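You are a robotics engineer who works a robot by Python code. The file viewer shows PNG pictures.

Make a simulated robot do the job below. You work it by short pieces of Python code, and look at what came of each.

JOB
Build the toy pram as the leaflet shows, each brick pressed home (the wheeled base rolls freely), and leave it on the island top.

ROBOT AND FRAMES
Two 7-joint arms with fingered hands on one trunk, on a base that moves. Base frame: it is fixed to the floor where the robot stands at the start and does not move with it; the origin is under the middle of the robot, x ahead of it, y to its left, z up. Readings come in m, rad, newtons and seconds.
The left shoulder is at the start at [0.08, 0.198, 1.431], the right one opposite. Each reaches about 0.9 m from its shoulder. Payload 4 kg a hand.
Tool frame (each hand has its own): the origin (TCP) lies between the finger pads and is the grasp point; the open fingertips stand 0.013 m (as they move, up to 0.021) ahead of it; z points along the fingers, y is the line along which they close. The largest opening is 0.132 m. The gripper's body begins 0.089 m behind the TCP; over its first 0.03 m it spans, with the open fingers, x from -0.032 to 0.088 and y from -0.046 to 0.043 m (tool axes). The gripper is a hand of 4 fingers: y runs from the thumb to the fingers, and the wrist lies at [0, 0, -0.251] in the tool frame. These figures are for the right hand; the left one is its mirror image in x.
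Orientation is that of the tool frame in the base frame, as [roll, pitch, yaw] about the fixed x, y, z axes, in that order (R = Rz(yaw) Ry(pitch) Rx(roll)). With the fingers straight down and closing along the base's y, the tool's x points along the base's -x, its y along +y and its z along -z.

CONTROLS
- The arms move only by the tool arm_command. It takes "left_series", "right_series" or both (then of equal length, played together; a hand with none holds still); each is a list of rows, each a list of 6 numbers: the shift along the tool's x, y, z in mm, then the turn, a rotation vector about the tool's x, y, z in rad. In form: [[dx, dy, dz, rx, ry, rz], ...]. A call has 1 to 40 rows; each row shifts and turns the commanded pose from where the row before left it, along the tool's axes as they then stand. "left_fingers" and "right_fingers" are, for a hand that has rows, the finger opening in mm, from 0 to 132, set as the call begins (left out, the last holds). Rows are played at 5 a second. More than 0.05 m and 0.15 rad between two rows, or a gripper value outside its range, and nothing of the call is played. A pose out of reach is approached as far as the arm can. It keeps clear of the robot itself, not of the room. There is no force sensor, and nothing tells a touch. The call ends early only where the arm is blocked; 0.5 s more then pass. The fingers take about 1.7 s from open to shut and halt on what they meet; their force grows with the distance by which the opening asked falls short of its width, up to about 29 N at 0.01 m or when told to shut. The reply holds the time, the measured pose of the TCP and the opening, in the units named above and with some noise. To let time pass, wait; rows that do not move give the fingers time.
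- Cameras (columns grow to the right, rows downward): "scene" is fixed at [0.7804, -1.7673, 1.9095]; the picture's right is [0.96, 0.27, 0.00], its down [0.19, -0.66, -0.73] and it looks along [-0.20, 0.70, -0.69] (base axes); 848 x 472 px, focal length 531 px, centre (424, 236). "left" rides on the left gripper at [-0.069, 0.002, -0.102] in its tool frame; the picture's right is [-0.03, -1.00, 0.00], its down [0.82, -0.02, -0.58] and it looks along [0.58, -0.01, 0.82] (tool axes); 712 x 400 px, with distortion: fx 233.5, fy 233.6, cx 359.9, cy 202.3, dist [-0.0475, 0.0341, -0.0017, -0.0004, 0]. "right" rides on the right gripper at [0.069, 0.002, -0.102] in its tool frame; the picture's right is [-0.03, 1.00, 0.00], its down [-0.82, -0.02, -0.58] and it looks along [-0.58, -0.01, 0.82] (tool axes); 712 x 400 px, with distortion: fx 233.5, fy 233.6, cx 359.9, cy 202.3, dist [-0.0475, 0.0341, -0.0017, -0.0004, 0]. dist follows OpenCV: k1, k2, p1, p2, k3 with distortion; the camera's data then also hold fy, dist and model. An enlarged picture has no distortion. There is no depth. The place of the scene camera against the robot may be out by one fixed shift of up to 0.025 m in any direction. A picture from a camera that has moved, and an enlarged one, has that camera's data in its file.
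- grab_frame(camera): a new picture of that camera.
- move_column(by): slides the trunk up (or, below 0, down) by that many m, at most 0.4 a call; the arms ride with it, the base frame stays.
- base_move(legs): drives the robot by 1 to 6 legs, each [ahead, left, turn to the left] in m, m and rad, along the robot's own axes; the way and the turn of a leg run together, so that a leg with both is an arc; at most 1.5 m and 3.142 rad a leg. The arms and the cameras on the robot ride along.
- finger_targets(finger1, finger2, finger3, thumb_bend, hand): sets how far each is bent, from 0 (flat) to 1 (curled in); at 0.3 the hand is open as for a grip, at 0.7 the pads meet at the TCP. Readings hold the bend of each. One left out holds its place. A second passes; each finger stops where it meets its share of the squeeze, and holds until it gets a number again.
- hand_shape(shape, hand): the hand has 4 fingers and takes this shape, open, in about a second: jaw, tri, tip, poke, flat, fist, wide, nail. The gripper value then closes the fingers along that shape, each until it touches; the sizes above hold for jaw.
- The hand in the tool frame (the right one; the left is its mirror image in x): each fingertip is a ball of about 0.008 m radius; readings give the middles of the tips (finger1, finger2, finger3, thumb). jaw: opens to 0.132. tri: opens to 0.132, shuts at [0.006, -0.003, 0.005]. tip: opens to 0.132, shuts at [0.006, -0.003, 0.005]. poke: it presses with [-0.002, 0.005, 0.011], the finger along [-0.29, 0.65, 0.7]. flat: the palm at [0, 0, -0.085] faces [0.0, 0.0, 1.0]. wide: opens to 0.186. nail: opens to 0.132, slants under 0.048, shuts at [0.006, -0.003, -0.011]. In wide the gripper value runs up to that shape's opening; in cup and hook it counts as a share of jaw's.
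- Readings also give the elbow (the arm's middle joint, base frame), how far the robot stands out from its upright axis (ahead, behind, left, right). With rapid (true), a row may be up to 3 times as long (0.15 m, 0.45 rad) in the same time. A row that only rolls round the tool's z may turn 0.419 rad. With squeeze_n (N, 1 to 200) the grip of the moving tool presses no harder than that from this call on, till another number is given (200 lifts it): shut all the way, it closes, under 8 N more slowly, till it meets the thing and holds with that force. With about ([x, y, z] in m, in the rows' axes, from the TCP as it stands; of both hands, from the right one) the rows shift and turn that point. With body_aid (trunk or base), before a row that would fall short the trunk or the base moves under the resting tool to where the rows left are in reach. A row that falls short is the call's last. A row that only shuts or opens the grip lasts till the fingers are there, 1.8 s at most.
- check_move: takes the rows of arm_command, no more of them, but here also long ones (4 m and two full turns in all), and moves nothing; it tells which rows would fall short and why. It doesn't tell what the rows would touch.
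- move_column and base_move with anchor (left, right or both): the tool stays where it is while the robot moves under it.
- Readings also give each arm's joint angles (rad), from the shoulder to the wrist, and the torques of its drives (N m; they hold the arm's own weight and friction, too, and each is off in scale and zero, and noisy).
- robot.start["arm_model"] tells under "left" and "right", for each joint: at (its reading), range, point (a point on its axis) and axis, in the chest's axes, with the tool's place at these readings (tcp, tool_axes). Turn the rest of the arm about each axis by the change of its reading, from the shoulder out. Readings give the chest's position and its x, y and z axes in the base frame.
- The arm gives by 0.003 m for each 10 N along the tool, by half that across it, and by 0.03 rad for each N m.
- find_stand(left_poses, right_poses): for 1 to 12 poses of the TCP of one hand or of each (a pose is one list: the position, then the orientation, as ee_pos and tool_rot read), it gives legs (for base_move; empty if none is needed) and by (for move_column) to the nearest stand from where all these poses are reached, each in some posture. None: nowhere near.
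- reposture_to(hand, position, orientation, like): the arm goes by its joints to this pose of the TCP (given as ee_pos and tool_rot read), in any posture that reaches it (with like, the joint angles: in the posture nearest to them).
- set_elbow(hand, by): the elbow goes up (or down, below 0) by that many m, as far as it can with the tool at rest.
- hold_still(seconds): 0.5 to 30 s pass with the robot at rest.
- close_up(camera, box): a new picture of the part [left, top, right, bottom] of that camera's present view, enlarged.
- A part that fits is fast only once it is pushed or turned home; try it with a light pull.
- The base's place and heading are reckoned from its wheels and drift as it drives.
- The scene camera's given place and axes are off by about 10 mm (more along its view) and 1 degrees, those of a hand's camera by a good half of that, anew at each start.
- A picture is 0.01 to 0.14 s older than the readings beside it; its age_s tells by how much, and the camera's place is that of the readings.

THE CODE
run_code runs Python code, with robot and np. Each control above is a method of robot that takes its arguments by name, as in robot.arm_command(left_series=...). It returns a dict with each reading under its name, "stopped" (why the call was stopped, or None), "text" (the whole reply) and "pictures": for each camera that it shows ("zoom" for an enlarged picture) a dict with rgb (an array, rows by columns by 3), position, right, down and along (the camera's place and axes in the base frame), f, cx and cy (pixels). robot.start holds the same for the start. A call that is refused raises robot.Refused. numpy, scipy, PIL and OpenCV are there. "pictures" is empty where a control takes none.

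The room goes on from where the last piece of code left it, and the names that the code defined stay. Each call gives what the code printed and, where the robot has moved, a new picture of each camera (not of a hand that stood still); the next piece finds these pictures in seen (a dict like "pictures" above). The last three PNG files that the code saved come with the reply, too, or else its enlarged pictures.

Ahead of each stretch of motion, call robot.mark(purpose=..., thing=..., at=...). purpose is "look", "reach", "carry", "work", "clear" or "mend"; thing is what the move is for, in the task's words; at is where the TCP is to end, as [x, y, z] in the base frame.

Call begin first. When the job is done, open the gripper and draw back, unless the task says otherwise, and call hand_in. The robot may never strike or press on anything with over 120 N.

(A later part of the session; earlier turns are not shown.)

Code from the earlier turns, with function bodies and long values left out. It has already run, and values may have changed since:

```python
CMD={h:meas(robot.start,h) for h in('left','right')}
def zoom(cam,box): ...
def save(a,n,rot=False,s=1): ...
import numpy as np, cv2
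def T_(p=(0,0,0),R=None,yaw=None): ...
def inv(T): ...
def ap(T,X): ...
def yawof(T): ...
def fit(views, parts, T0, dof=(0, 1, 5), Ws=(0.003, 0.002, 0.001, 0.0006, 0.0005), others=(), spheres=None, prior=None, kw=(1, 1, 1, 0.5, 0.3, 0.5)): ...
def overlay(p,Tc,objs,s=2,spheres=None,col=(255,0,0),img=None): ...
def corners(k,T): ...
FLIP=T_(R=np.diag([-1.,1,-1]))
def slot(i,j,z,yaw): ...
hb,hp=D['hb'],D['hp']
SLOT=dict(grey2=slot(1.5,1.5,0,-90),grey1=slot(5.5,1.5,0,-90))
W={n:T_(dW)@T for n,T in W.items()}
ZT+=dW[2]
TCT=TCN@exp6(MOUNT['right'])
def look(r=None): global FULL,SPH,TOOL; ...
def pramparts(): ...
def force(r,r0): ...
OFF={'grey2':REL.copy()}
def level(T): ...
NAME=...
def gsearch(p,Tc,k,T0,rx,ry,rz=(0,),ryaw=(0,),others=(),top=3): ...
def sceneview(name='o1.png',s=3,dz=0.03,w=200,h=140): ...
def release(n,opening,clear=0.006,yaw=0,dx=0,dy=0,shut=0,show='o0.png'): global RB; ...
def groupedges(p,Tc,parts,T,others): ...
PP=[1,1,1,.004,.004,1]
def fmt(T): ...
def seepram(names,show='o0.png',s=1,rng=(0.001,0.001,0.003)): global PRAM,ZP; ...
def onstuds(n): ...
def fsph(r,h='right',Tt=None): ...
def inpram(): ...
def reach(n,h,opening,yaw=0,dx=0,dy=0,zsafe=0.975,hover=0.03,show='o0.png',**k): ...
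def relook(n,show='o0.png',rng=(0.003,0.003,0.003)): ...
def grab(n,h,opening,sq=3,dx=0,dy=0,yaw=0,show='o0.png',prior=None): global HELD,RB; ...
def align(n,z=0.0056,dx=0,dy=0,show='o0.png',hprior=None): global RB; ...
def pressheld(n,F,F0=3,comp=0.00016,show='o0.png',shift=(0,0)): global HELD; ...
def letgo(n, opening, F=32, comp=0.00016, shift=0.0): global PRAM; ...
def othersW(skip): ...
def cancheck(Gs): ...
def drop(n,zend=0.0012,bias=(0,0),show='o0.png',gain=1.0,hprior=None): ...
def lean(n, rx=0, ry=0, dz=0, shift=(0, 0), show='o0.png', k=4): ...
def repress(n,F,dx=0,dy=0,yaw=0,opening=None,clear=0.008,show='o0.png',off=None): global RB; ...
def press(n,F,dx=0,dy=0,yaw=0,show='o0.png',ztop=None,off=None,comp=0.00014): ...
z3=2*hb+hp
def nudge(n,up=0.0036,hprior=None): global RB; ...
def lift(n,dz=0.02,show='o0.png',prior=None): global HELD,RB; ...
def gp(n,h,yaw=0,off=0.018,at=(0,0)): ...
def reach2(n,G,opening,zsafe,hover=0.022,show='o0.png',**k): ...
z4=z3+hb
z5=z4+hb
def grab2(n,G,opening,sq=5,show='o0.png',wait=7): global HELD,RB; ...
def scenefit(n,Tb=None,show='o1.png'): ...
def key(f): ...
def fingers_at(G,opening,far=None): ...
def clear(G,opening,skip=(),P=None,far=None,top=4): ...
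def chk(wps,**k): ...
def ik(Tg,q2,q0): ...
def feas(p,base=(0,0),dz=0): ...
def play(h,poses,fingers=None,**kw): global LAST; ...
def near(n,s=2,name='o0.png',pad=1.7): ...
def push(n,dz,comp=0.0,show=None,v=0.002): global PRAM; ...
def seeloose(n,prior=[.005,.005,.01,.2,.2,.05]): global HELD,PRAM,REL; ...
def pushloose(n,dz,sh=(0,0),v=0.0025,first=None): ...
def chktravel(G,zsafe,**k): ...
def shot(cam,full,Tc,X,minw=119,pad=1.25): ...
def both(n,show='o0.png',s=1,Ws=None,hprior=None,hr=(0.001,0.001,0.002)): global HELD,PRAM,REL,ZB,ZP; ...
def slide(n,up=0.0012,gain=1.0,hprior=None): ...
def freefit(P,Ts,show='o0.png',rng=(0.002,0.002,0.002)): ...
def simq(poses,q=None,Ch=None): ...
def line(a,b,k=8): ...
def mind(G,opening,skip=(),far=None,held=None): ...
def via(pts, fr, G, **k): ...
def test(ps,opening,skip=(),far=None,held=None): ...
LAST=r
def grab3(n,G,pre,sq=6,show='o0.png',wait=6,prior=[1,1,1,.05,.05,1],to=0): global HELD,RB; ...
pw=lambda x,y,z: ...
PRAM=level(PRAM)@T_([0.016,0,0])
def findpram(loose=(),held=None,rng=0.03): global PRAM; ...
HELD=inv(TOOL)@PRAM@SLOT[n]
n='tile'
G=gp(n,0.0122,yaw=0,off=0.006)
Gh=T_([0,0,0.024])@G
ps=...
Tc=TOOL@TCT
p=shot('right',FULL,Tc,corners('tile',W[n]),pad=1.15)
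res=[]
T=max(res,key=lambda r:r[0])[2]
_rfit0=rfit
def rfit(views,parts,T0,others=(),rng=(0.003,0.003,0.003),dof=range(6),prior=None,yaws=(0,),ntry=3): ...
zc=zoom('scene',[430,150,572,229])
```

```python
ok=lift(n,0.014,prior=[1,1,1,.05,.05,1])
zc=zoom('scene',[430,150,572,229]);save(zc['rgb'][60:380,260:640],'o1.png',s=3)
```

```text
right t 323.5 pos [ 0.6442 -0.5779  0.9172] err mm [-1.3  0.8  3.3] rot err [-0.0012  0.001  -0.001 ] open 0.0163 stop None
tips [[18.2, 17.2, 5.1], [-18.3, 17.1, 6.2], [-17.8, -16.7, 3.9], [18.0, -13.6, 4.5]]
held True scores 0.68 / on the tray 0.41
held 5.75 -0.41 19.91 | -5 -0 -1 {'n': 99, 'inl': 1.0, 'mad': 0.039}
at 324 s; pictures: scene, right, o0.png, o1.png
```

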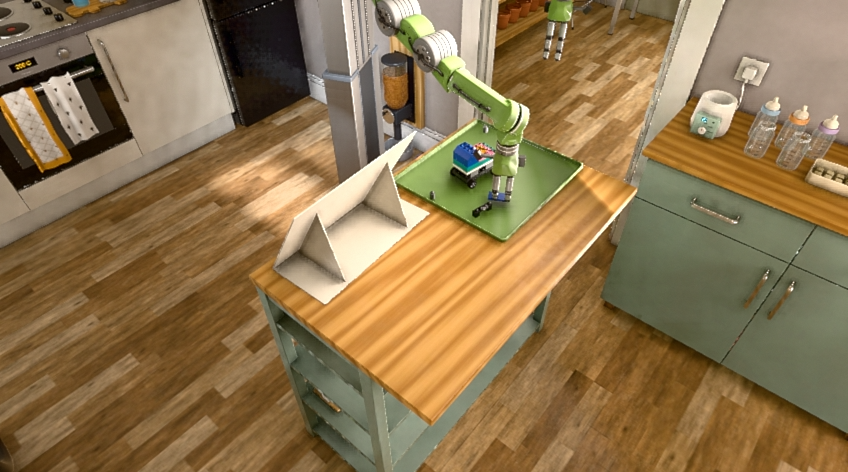

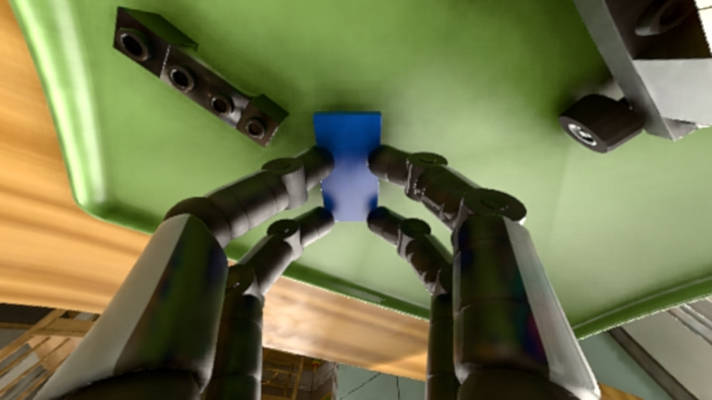

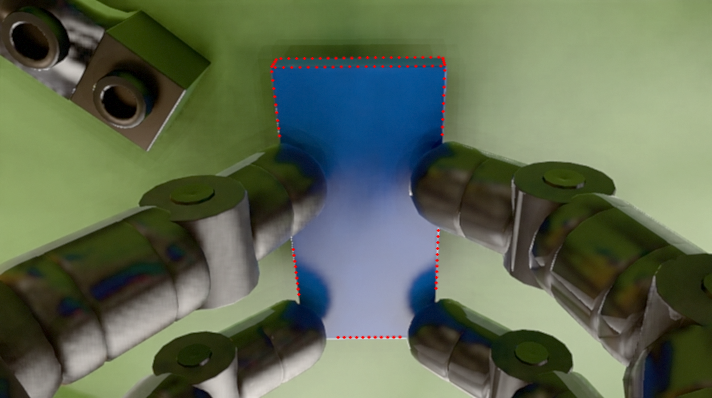

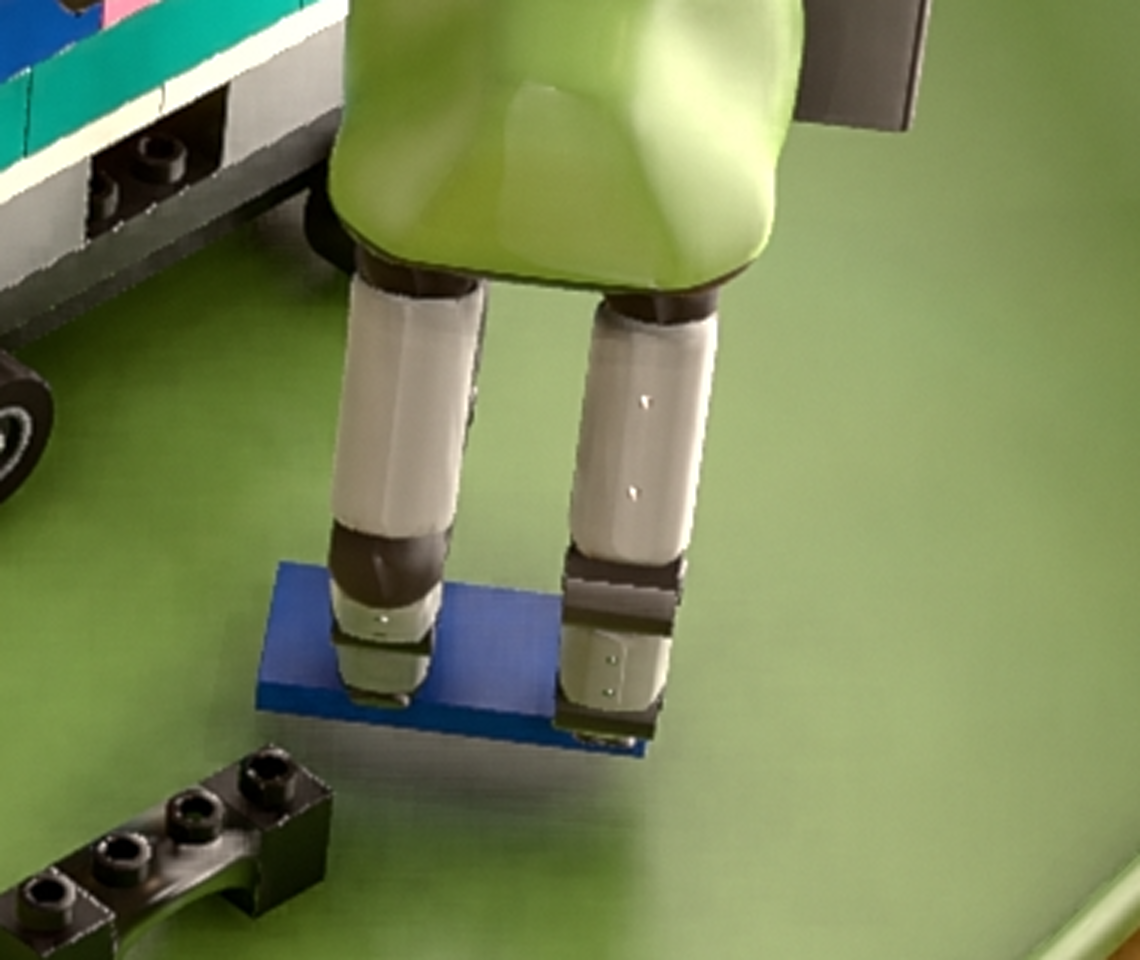

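```python
Pl=level(PRAM);Gt=Pl@SLOT[n]@T_([0,0,0.011])@inv(HELD);print(Gt[:3,3],np.degrees(yawof(Gt@FLIP)))
a=TOOL[:3,3]
ps=via([np.r_[a[:2]+0.25*(Gt[:2,3]-a[:2]),1.036],Gt[:3,3]+[0,0,0.007]],[0.35,0.98],Gt,blend=[0.04,0.006],v=0.03,vstart=0.008,acc=0.012)
if test(ps,16,held=n):
    robot.mark(purpose='carry',thing=NAME[n],at=(Pl@SLOT[n]@inv(HELD))[:3,3].tolist())
    r=play('right',ps);RB=r;print(r['right_joint angles'],(np.array(r['right_fingertips'])*1000).round(1).tolist())
    del W[n];look();findpram(held=n);HT=[1,1,1,.015,.015,1];both(n,hprior=HT,s=1.5)
    zq=sceneview('o1.png',s=3,dz=0.08,w=170,h=110)
```

```text
[ 0.52955286 -0.50796231  1.03183871] -34.18420291235487
[(17, 'karch'), (34, 'karch'), (41, 'barch'), (40, 'barch'), (22, 'barch'), (12, 'slope'), (13, 'slope'), (14, 'slope'), (7, 'slope')]
9 rows: every row is in reach

right t 325.8 pos [ 0.53   -0.5073  1.0327] err mm [-0.3  1.1  2.7] rot err [-0.0015 -0.001   0.002 ] open 0.0162 stop None
[0.579, -0.255, 1.33, 0.824, 2.196, 2.438, 0.644] [[18.2, 17.2, 5.1], [-18.3, 15.8, 5.1], [-17.8, -16.7, 3.9], [18.0, -13.6, 4.5]]
roll search: dx -1 dy 0 mm, score 0.476; next best 0.270 at 9
pram shift 0.48 -0.40 -0.36 | 1 0 2 {'n': 3224, 'inl': 0.94, 'mad': 0.08}
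held 5.52 -0.57 20.34 | -6 -6 1 {'n': 98, 'inl': 0.99, 'mad': 0.076}
tile from its seat: -0.35 0.28 11.95 | -1 -7 1
at 326 s; pictures: scene, right, o0.png, o1.png
```

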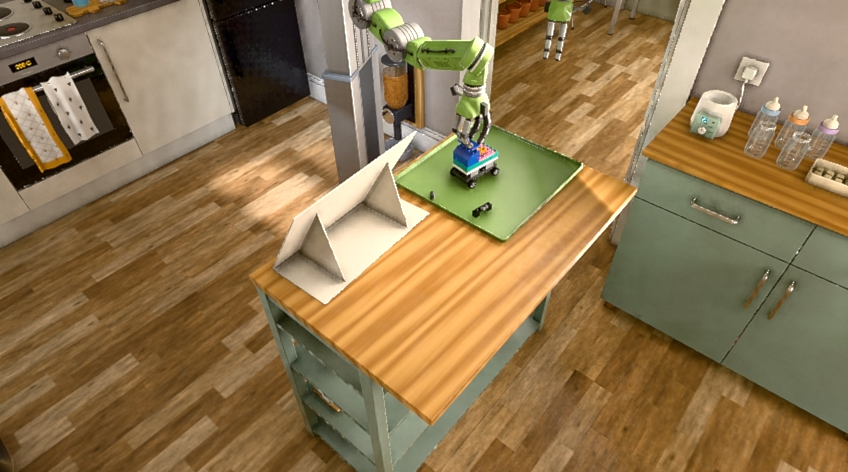

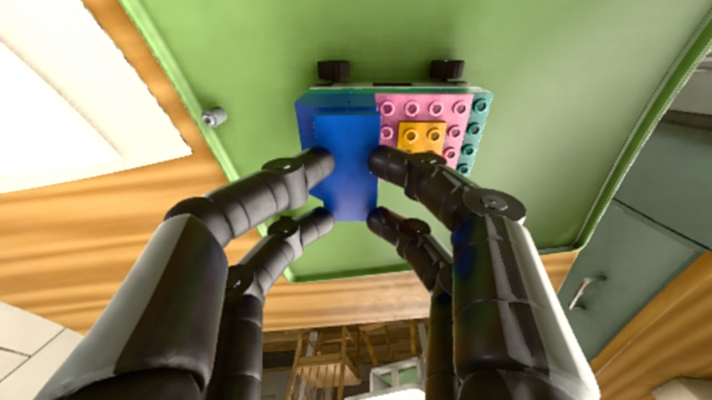

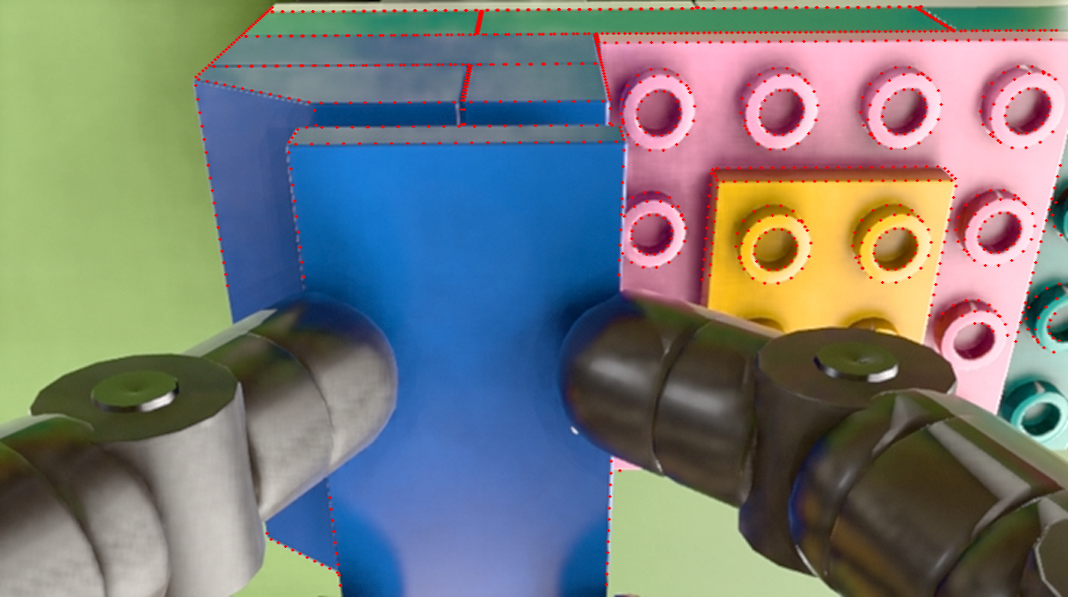

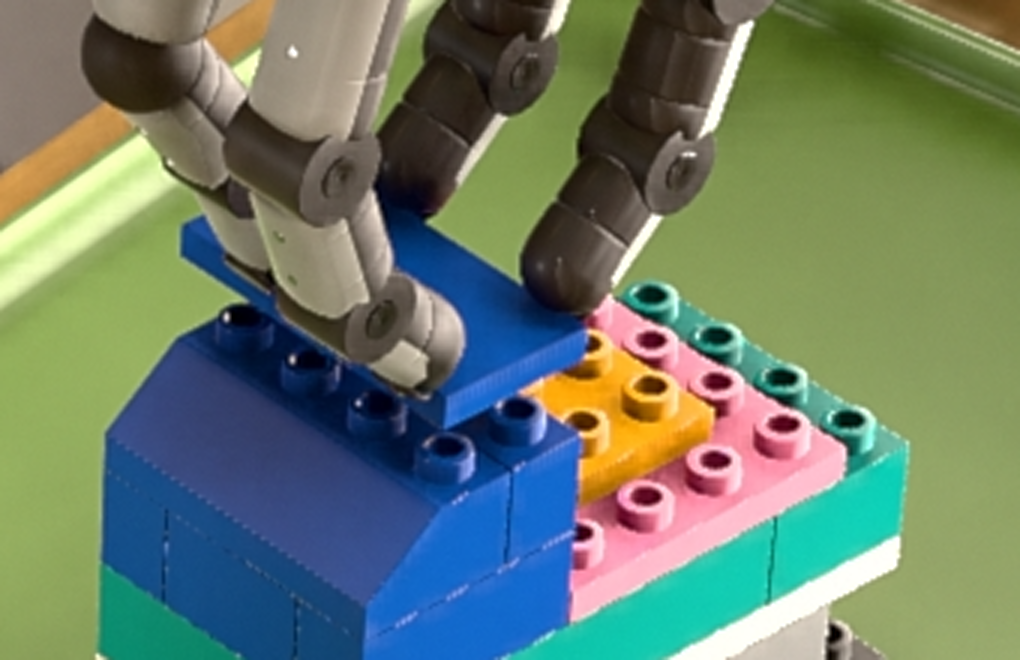

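```python
align(n,z=0.005,dx=0.0002,hprior=HT,show=None);near(n,pad=1.1,name='o2.png')
ok=drop(n,zend=0.0016,bias=(0.0002,0),hprior=HT,show=None);near(n,pad=1.1)
zq=sceneview('o1.png',s=3,dz=0.08,w=170,h=110)
```

```text
right t 326.5 pos [ 0.5305 -0.5076  1.0264] err mm [-0.1  1.4  3.4] rot err [-0.0053 -0.0047  0.0036] open 0.0162 stop None
pram shift -0.06 -0.29 -0.44 | 1 0 0 {'n': 3130, 'inl': 0.95, 'mad': 0.084}
held 5.51 -0.57 20.10 | -5 -13 2 {'n': 99, 'inl': 0.99, 'mad': 0.083}
tile from its seat: 0.52 0.74 5.58 | -1 -12 0
right t 327.5 pos [ 0.5302 -0.5087  1.0235] err mm [0.1 0.9 4.7] rot err [-0.0076 -0.002   0.0018] open 0.0162 stop None
force 2.5
pram shift -0.01 0.40 0.93 | 2 2 -3 {'n': 2947, 'inl': 0.93, 'mad': 0.083}
held 5.63 -0.69 19.71 | -4 -10 -1 {'n': 99, 'inl': 0.95, 'mad': 0.046}
tile from its seat: 0.42 -0.40 2.53 | -4 2 3
captured True
at 328 s; pictures: scene, right, o2.png, o0.png, o1.png
```

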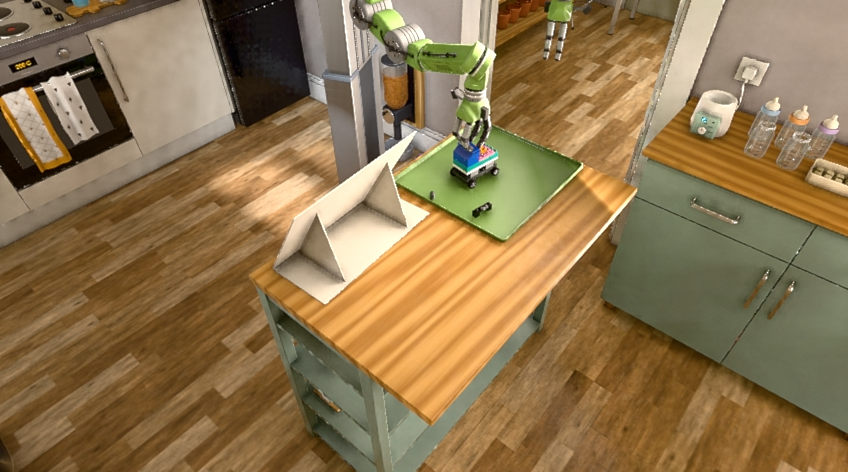

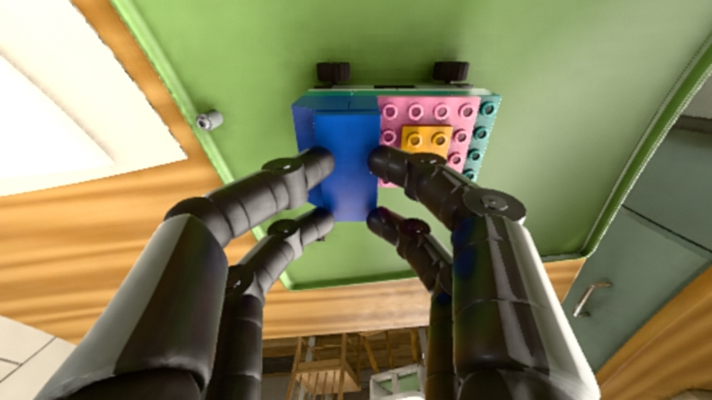

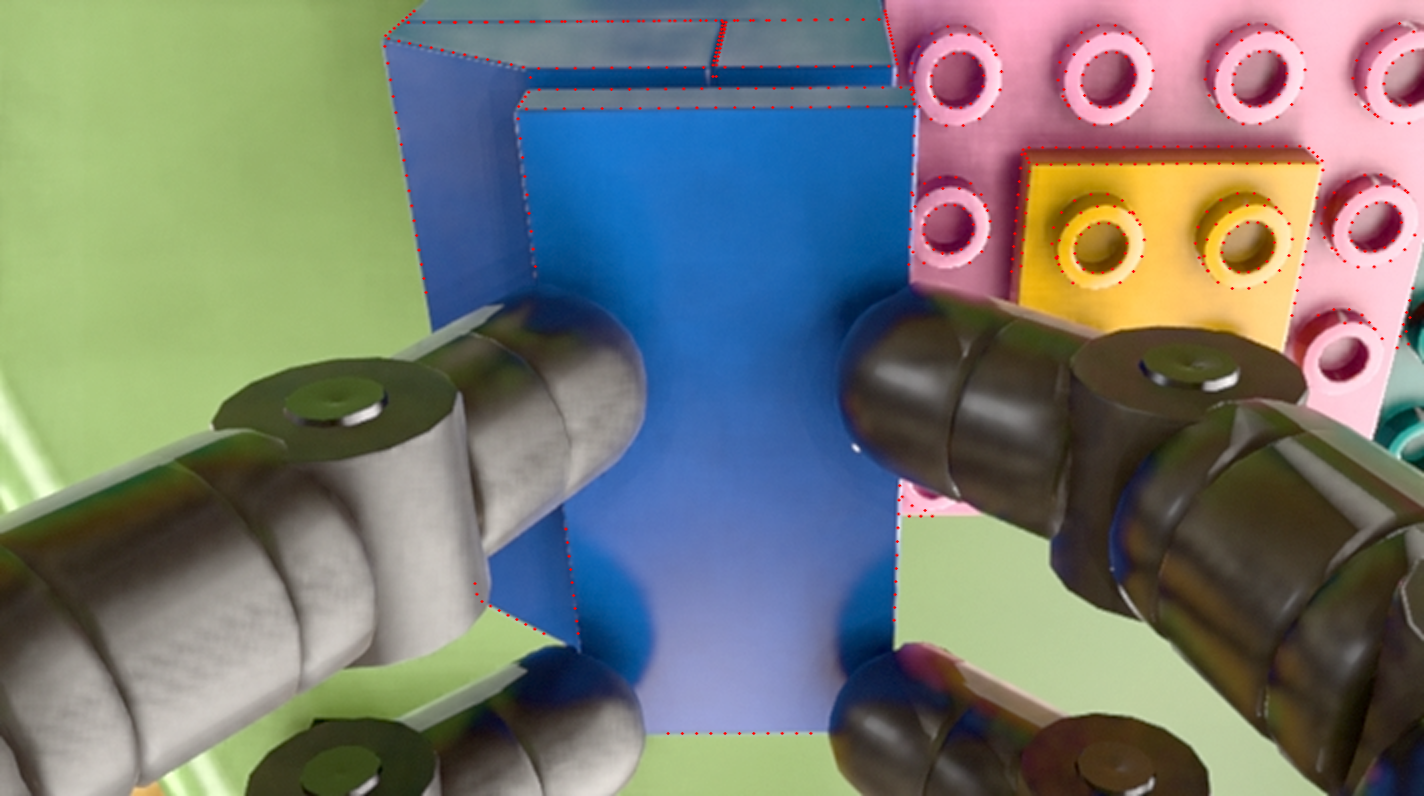

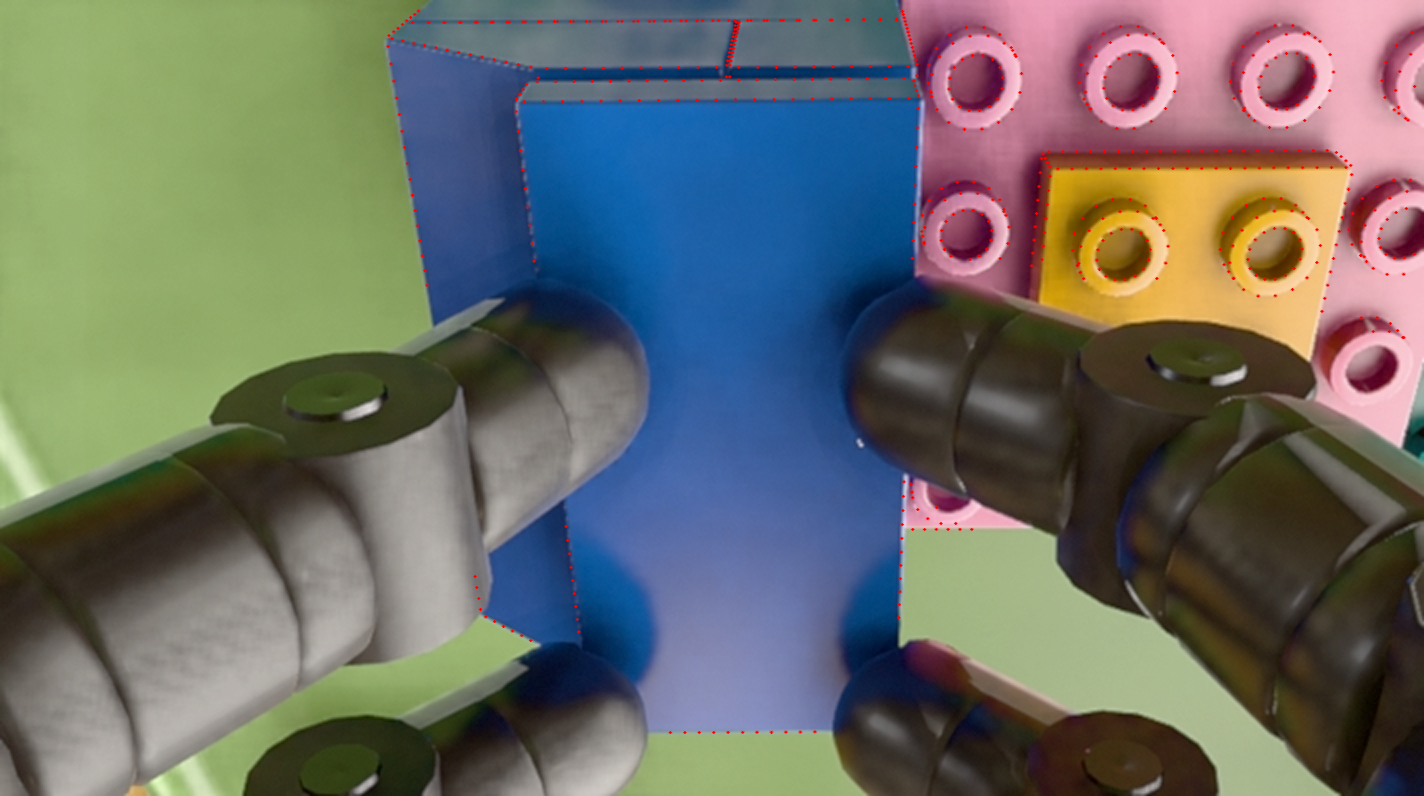

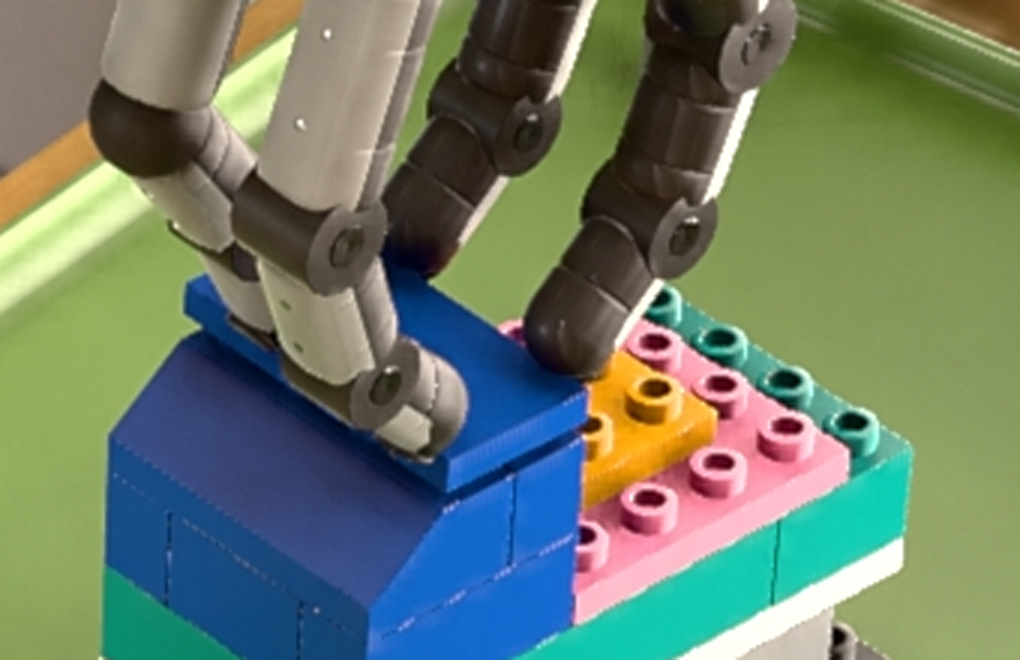

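```python
robot.mark(purpose='work',thing=NAME[n],at=(TOOL[:3,3]-[0,0,0.0033]).tolist())
p_,R_=CMD['right'];Pl=level(PRAM)
r=play('right',[(p_+[0,0,-d]+Pl[:3,1]*d*0.1,R_) for d in(0.003,0.006,0.009)]);print('force',force(r,RB),(np.array(r['right_fingertips'])*1000).round(1).tolist())
look();findpram(held=n);both(n,hprior=[1,1,1,.03,.03,1],show=None);near(n,pad=1.1)
zq=sceneview('o1.png',s=3,dz=0.08,w=170,h=110)
```

```text
right t 328.6 pos [ 0.5299 -0.508   1.0224] err mm [ 0.5  1.1 12.6] rot err [-0.0132 -0.0103  0.0037] open 0.0166 stop None
force 17.0 [[18.0, 16.0, 5.1], [-18.3, 15.8, 5.1], [-17.8, -16.7, 3.9], [17.9, -15.0, 5.9]]
roll search: dx 0 dy 0 mm, score 0.470; next best 0.282 at -6
pram shift 0.52 -0.27 0.71 | 0 1 2 {'n': 3083, 'inl': 0.94, 'mad': 0.081}
held 5.36 -0.79 19.89 | -3 -11 1 {'n': 98, 'inl': 0.98, 'mad': 0.06}
tile from its seat: 0.74 -0.37 0.81 | -5 -6 -0
at 329 s; pictures: scene, o0.png, o1.png
```

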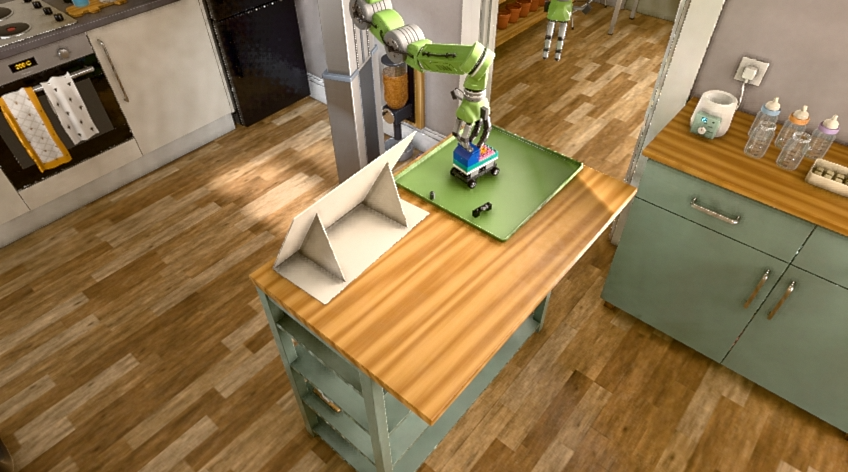

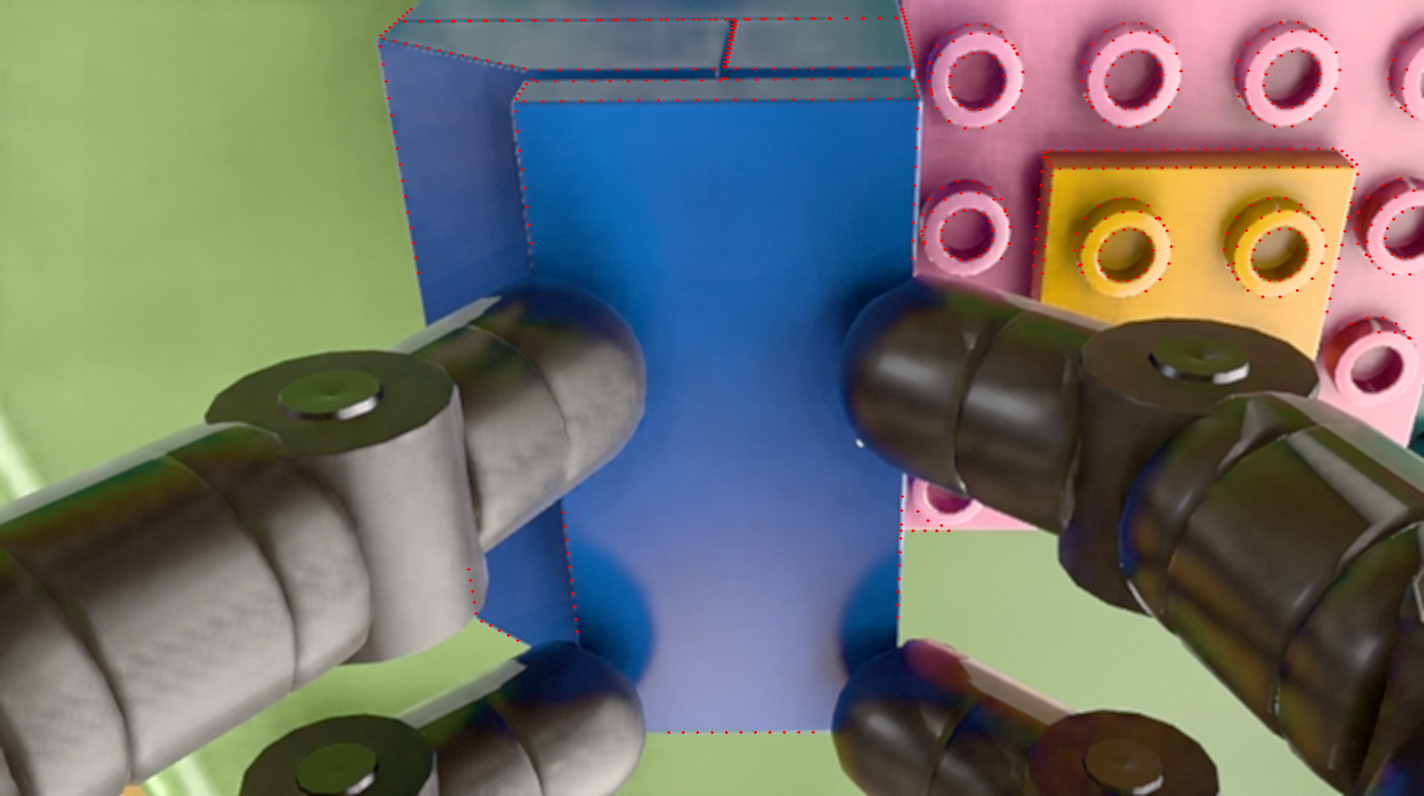

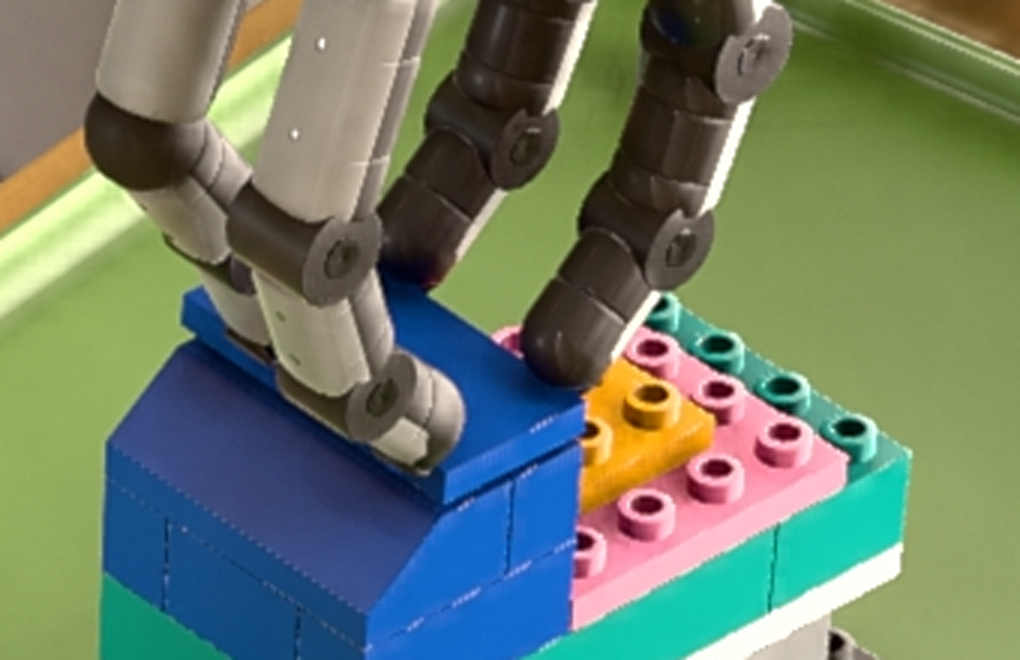

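```python
p_,R_=CMD['right'];Pl=level(PRAM)
r=play('right',[(p_+[0,0,-d]+Pl[:3,1]*d*0.1,R_) for d in(0.003,0.006,0.009,0.0115)]);print('force',force(r,RB),(np.array(r['right_fingertips'])*1000).round(1).tolist())
look();findpram(held=n);both(n,hprior=[1,1,1,.03,.03,1],show=None);near(n,pad=1.1)
zq=sceneview('o1.png',s=3,dz=0.08,w=170,h=110)
```

```text
right t 329.8 pos [ 0.5303 -0.5076  1.0194] err mm [ 1.9  0.8 21.1] rot err [-0.0197 -0.018   0.0037] open 0.0178 stop None
force 30.1 [[18.0, 16.0, 5.1], [-18.3, 15.8, 5.1], [-17.9, -17.6, 5.0], [17.9, -15.0, 5.9]]
roll search: dx -1 dy 0 mm, score 0.446; next best 0.255 at 9
pram shift 0.86 0.72 -0.26 | 5 1 1 {'n': 3047, 'inl': 0.89, 'mad': 0.089}
held 5.19 -1.17 19.74 | -5 -21 2 {'n': 72, 'inl': 0.97, 'mad': 0.021}
tile from its seat: 0.84 -0.43 -2.13 | -4 -31 -1
at 330 s; pictures: scene, right, o0.png, o1.png
```

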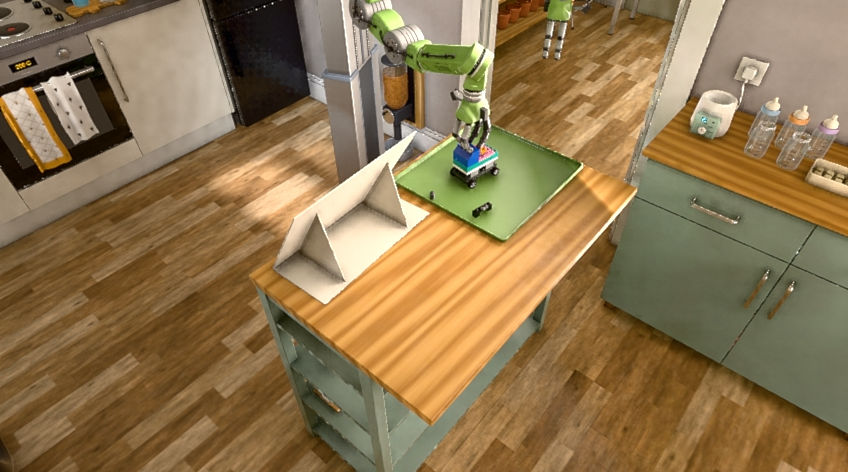

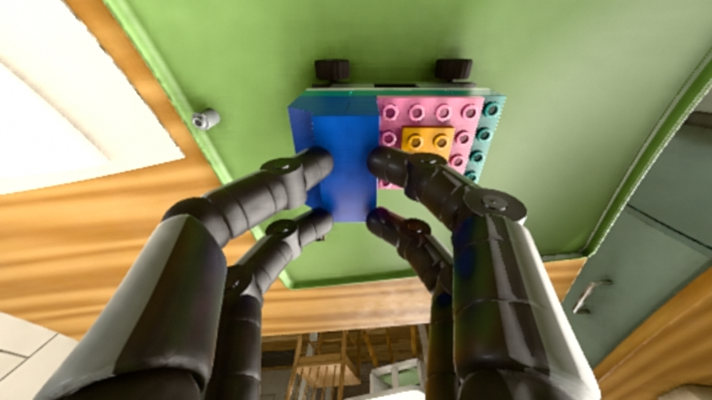

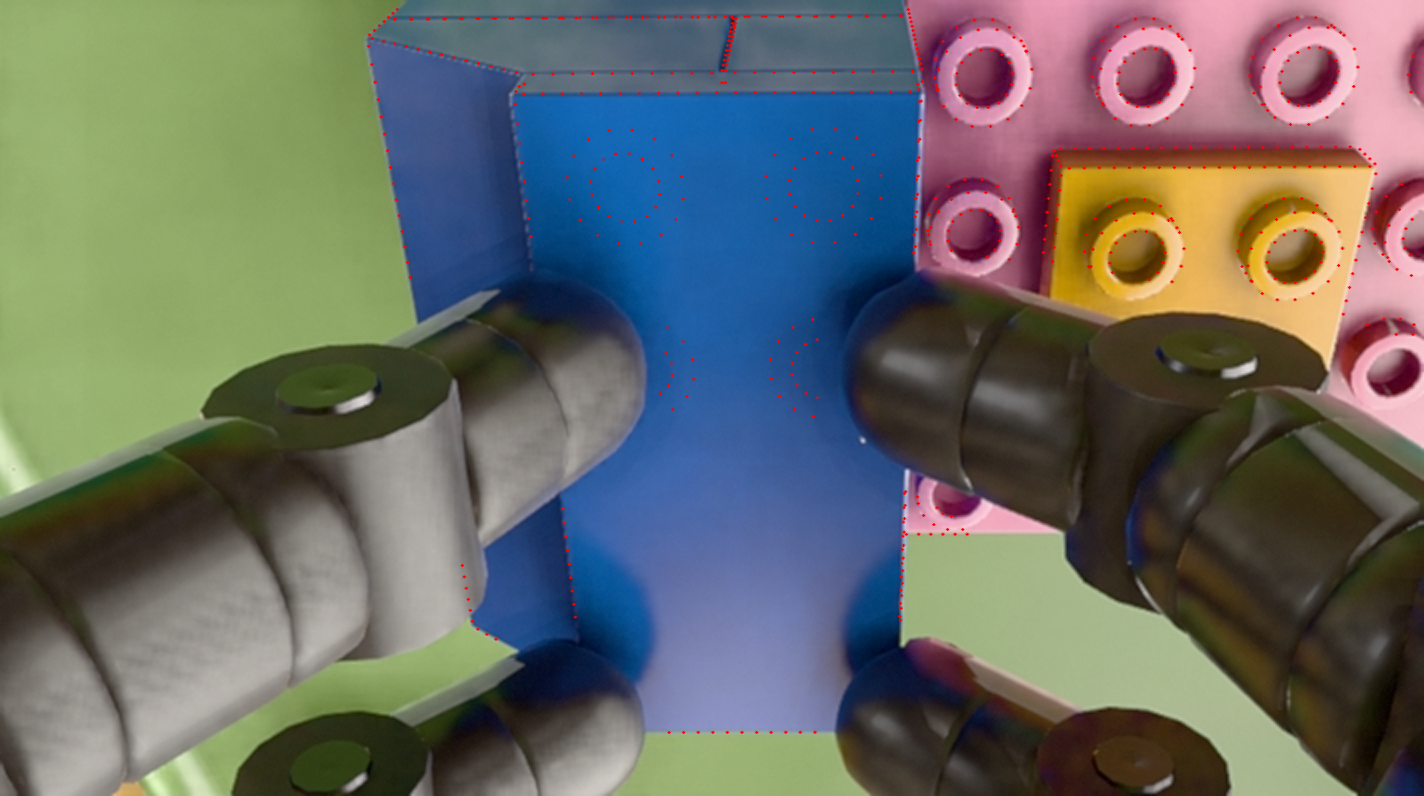

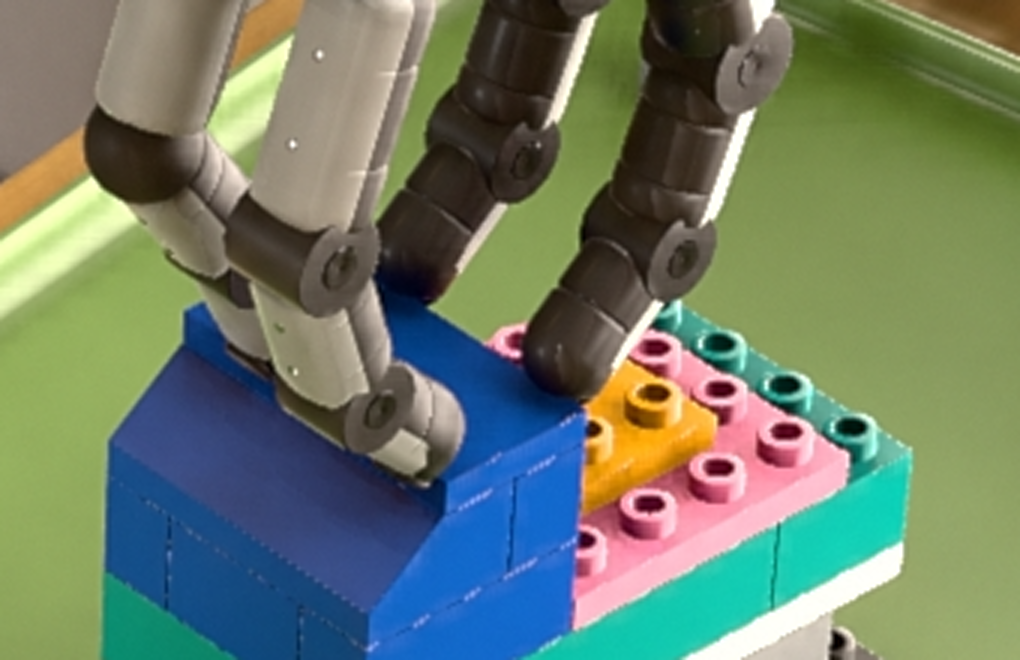

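```python
letgo(n,27,F=0,comp=0.0,shift=0.025)
look();OFF[n]=np.eye(4);findpram()
Tc=TOOL@TCT;parts=pramparts();Z=shot('right',FULL,Tc,np.concatenate([corners(kk,PRAM@T) for kk,T in parts[-9:]]),pad=1.05)
P0=level(PRAM);P2,ip=rfit([(Z,Tc)],parts,P0,rng=(0.004,0.003,0.003),prior=PP);print(fmt(inv(P0)@P2),ip);PRAM=P2
p=shot('right',FULL,Tc,ap(PRAM,[[-0.064,0.032,z4],[-0.016,0.032,z5+hp],[-0.064,0.032,z3]]),pad=1.1);save(p,'o0.png',s=2)
inpram();zq=sceneview('o1.png',s=3,dz=0.07,w=170,h=110)
```

```text
right t 331.2 pos [ 0.5419 -0.4866  1.0206] err mm [-0.5  1.1  3.7] rot err [-0.0082 -0.0028  0.0028] open 0.0168 stop None
right t 332.3 pos [ 0.5419 -0.4867  1.0207] err mm [-0.5  1.   3.8] rot err [-0.006   0.0005  0.0048] open 0.0274 stop None
roll search: dx -1 dy 2 mm, score 0.411; next best 0.179 at 8
0.23 -0.14 -0.23 | 1 -0 7 {'n': 1164, 'inl': 0.93, 'mad': 0.081}
round1 x 161..183 y 137..159 yaw 1
round2 x -206..-184 y -12..10 yaw -75
karch x -160..-96 y -152..-134 yaw 55
at 332 s; pictures: scene, right, left, o0.png, o1.png
```

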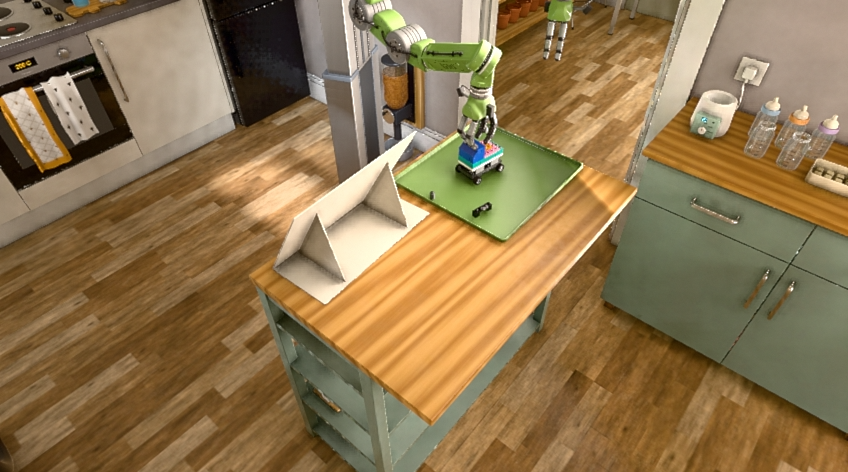

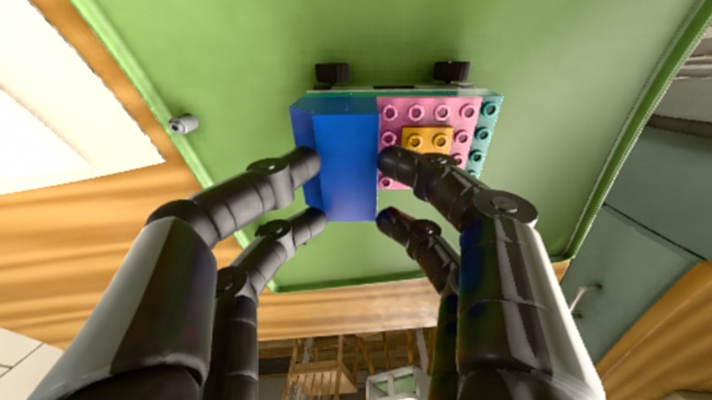

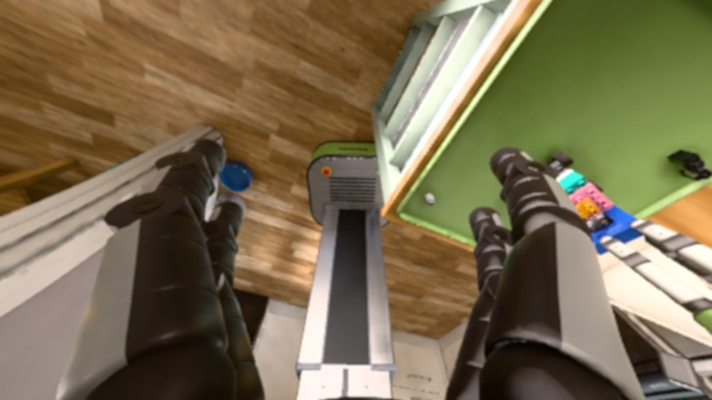

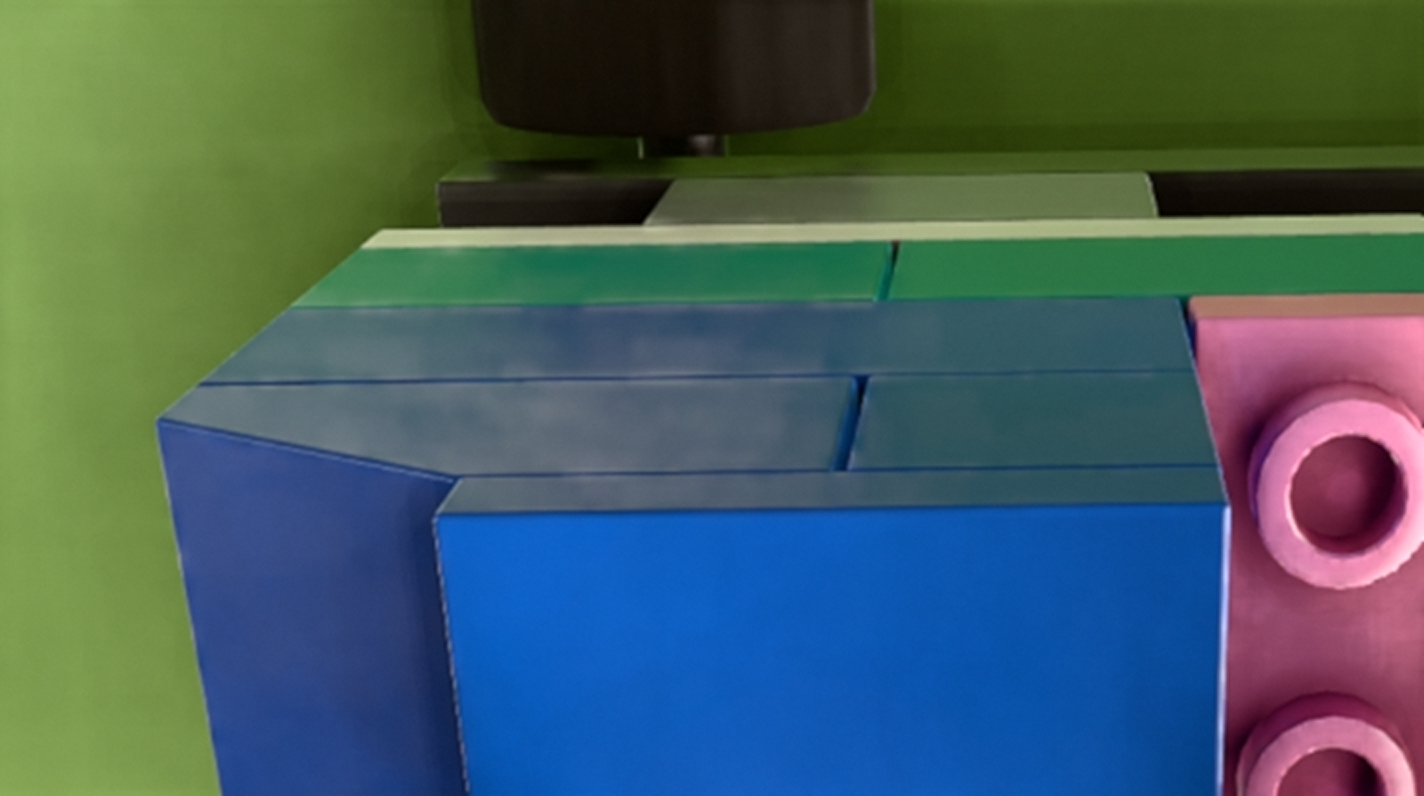

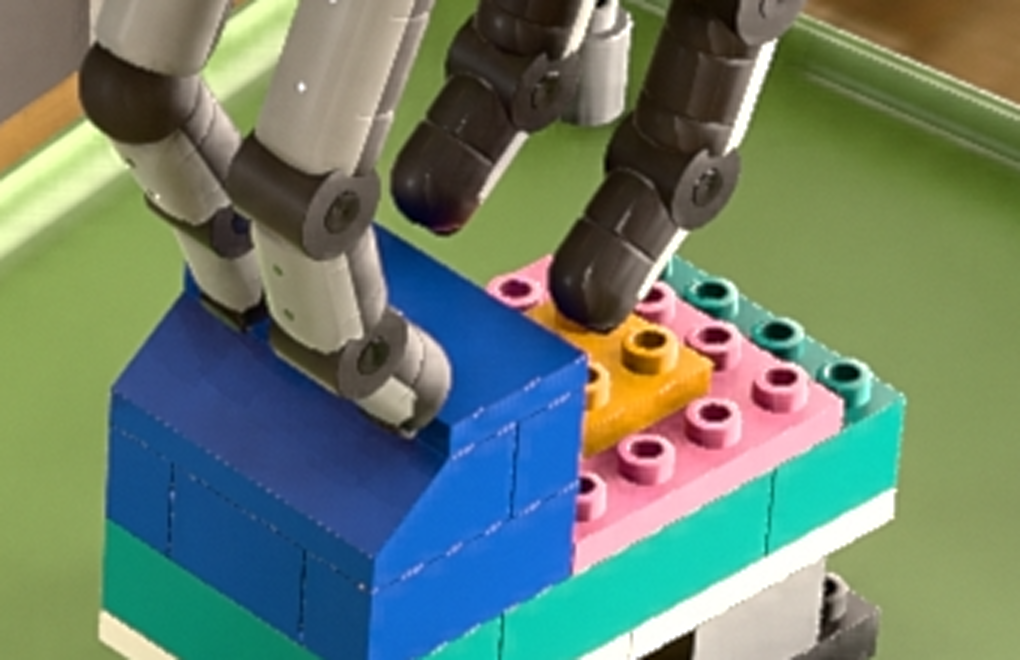

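```python
n='round1';W[n]=T_([*W[n][:2,3],ZT],yaw=np.radians(-30));SLOT[n]=slot(7,3,z3,180)
G=gp(n,0.0155,yaw=0,off=-0.018);print(G[:3,3],np.degrees(yawof(G@FLIP)))
a=TOOL[:3,3];Gh=T_([0,0,0.028])@G;Pl=level(PRAM);print(ap(inv(Pl),G[:3,3]))
ps=via([a+[0,0,0.014],pw(30,30,1.028),pw(150,135,0.975),Gh[:3,3]+[0,0,0.012]],[0.0,0.3,0.9,1.0],Gh,blend=[0.008,0.03,0.03,0.008],vstart=0.008,v=0.042)
print(simq(ps)[::2].round(2))
if test(ps,27,[n]):
    robot.mark(purpose='reach',thing=NAME[n],at=G[:3,3].tolist())
    r=play('right',ps);print(r['right_joint angles'])
    look();T=relook(n,rng=(0.004,0.004,0.003));print(T[2,3]-ZT)
```

```text
[ 0.51033811 -0.22339366  0.90627959] -29.999999999999996
[ 0.17085072  0.16612668 -0.01179989]
[[ 0.52 -0.21  1.29  0.81  2.19  2.46  0.69]
 [ 0.38 -0.34  1.32  0.92  2.17  2.48  0.8 ]
 [ 0.21 -0.46  1.27  1.07  2.2   2.44  0.98]
 [ 0.01 -0.5   1.18  1.19  2.24  2.38  1.19]
 [-0.14 -0.5   1.05  1.26  2.32  2.27  1.41]]
[(10, 'tile'), (9, 'tile'), (15, 'tile'), (27, 'tile'), (29, 'pink'), (48, 'teal3'), (70, 'teal3'), (94, 'teal3'), (110, 'base'), (107, 'base')]
10 rows: every row is in reach

right t 335.4 pos [ 0.5109 -0.2234  0.9346] err mm [-0.1  0.4  2.1] rot err [-0.0001  0.004  -0.003 ] open 0.0271 stop None
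[-0.148, -0.494, 1.007, 1.278, 2.335, 2.248, 1.438]
round1 shift -0.51 -1.61 -1.02 | 0 0 0 {'n': 128, 'inl': 0.97, 'mad': 0.047} in tool [-17.4  -1.7  49.8]
-0.0010235114588933447
at 335 s; pictures: scene, right, o0.png
```

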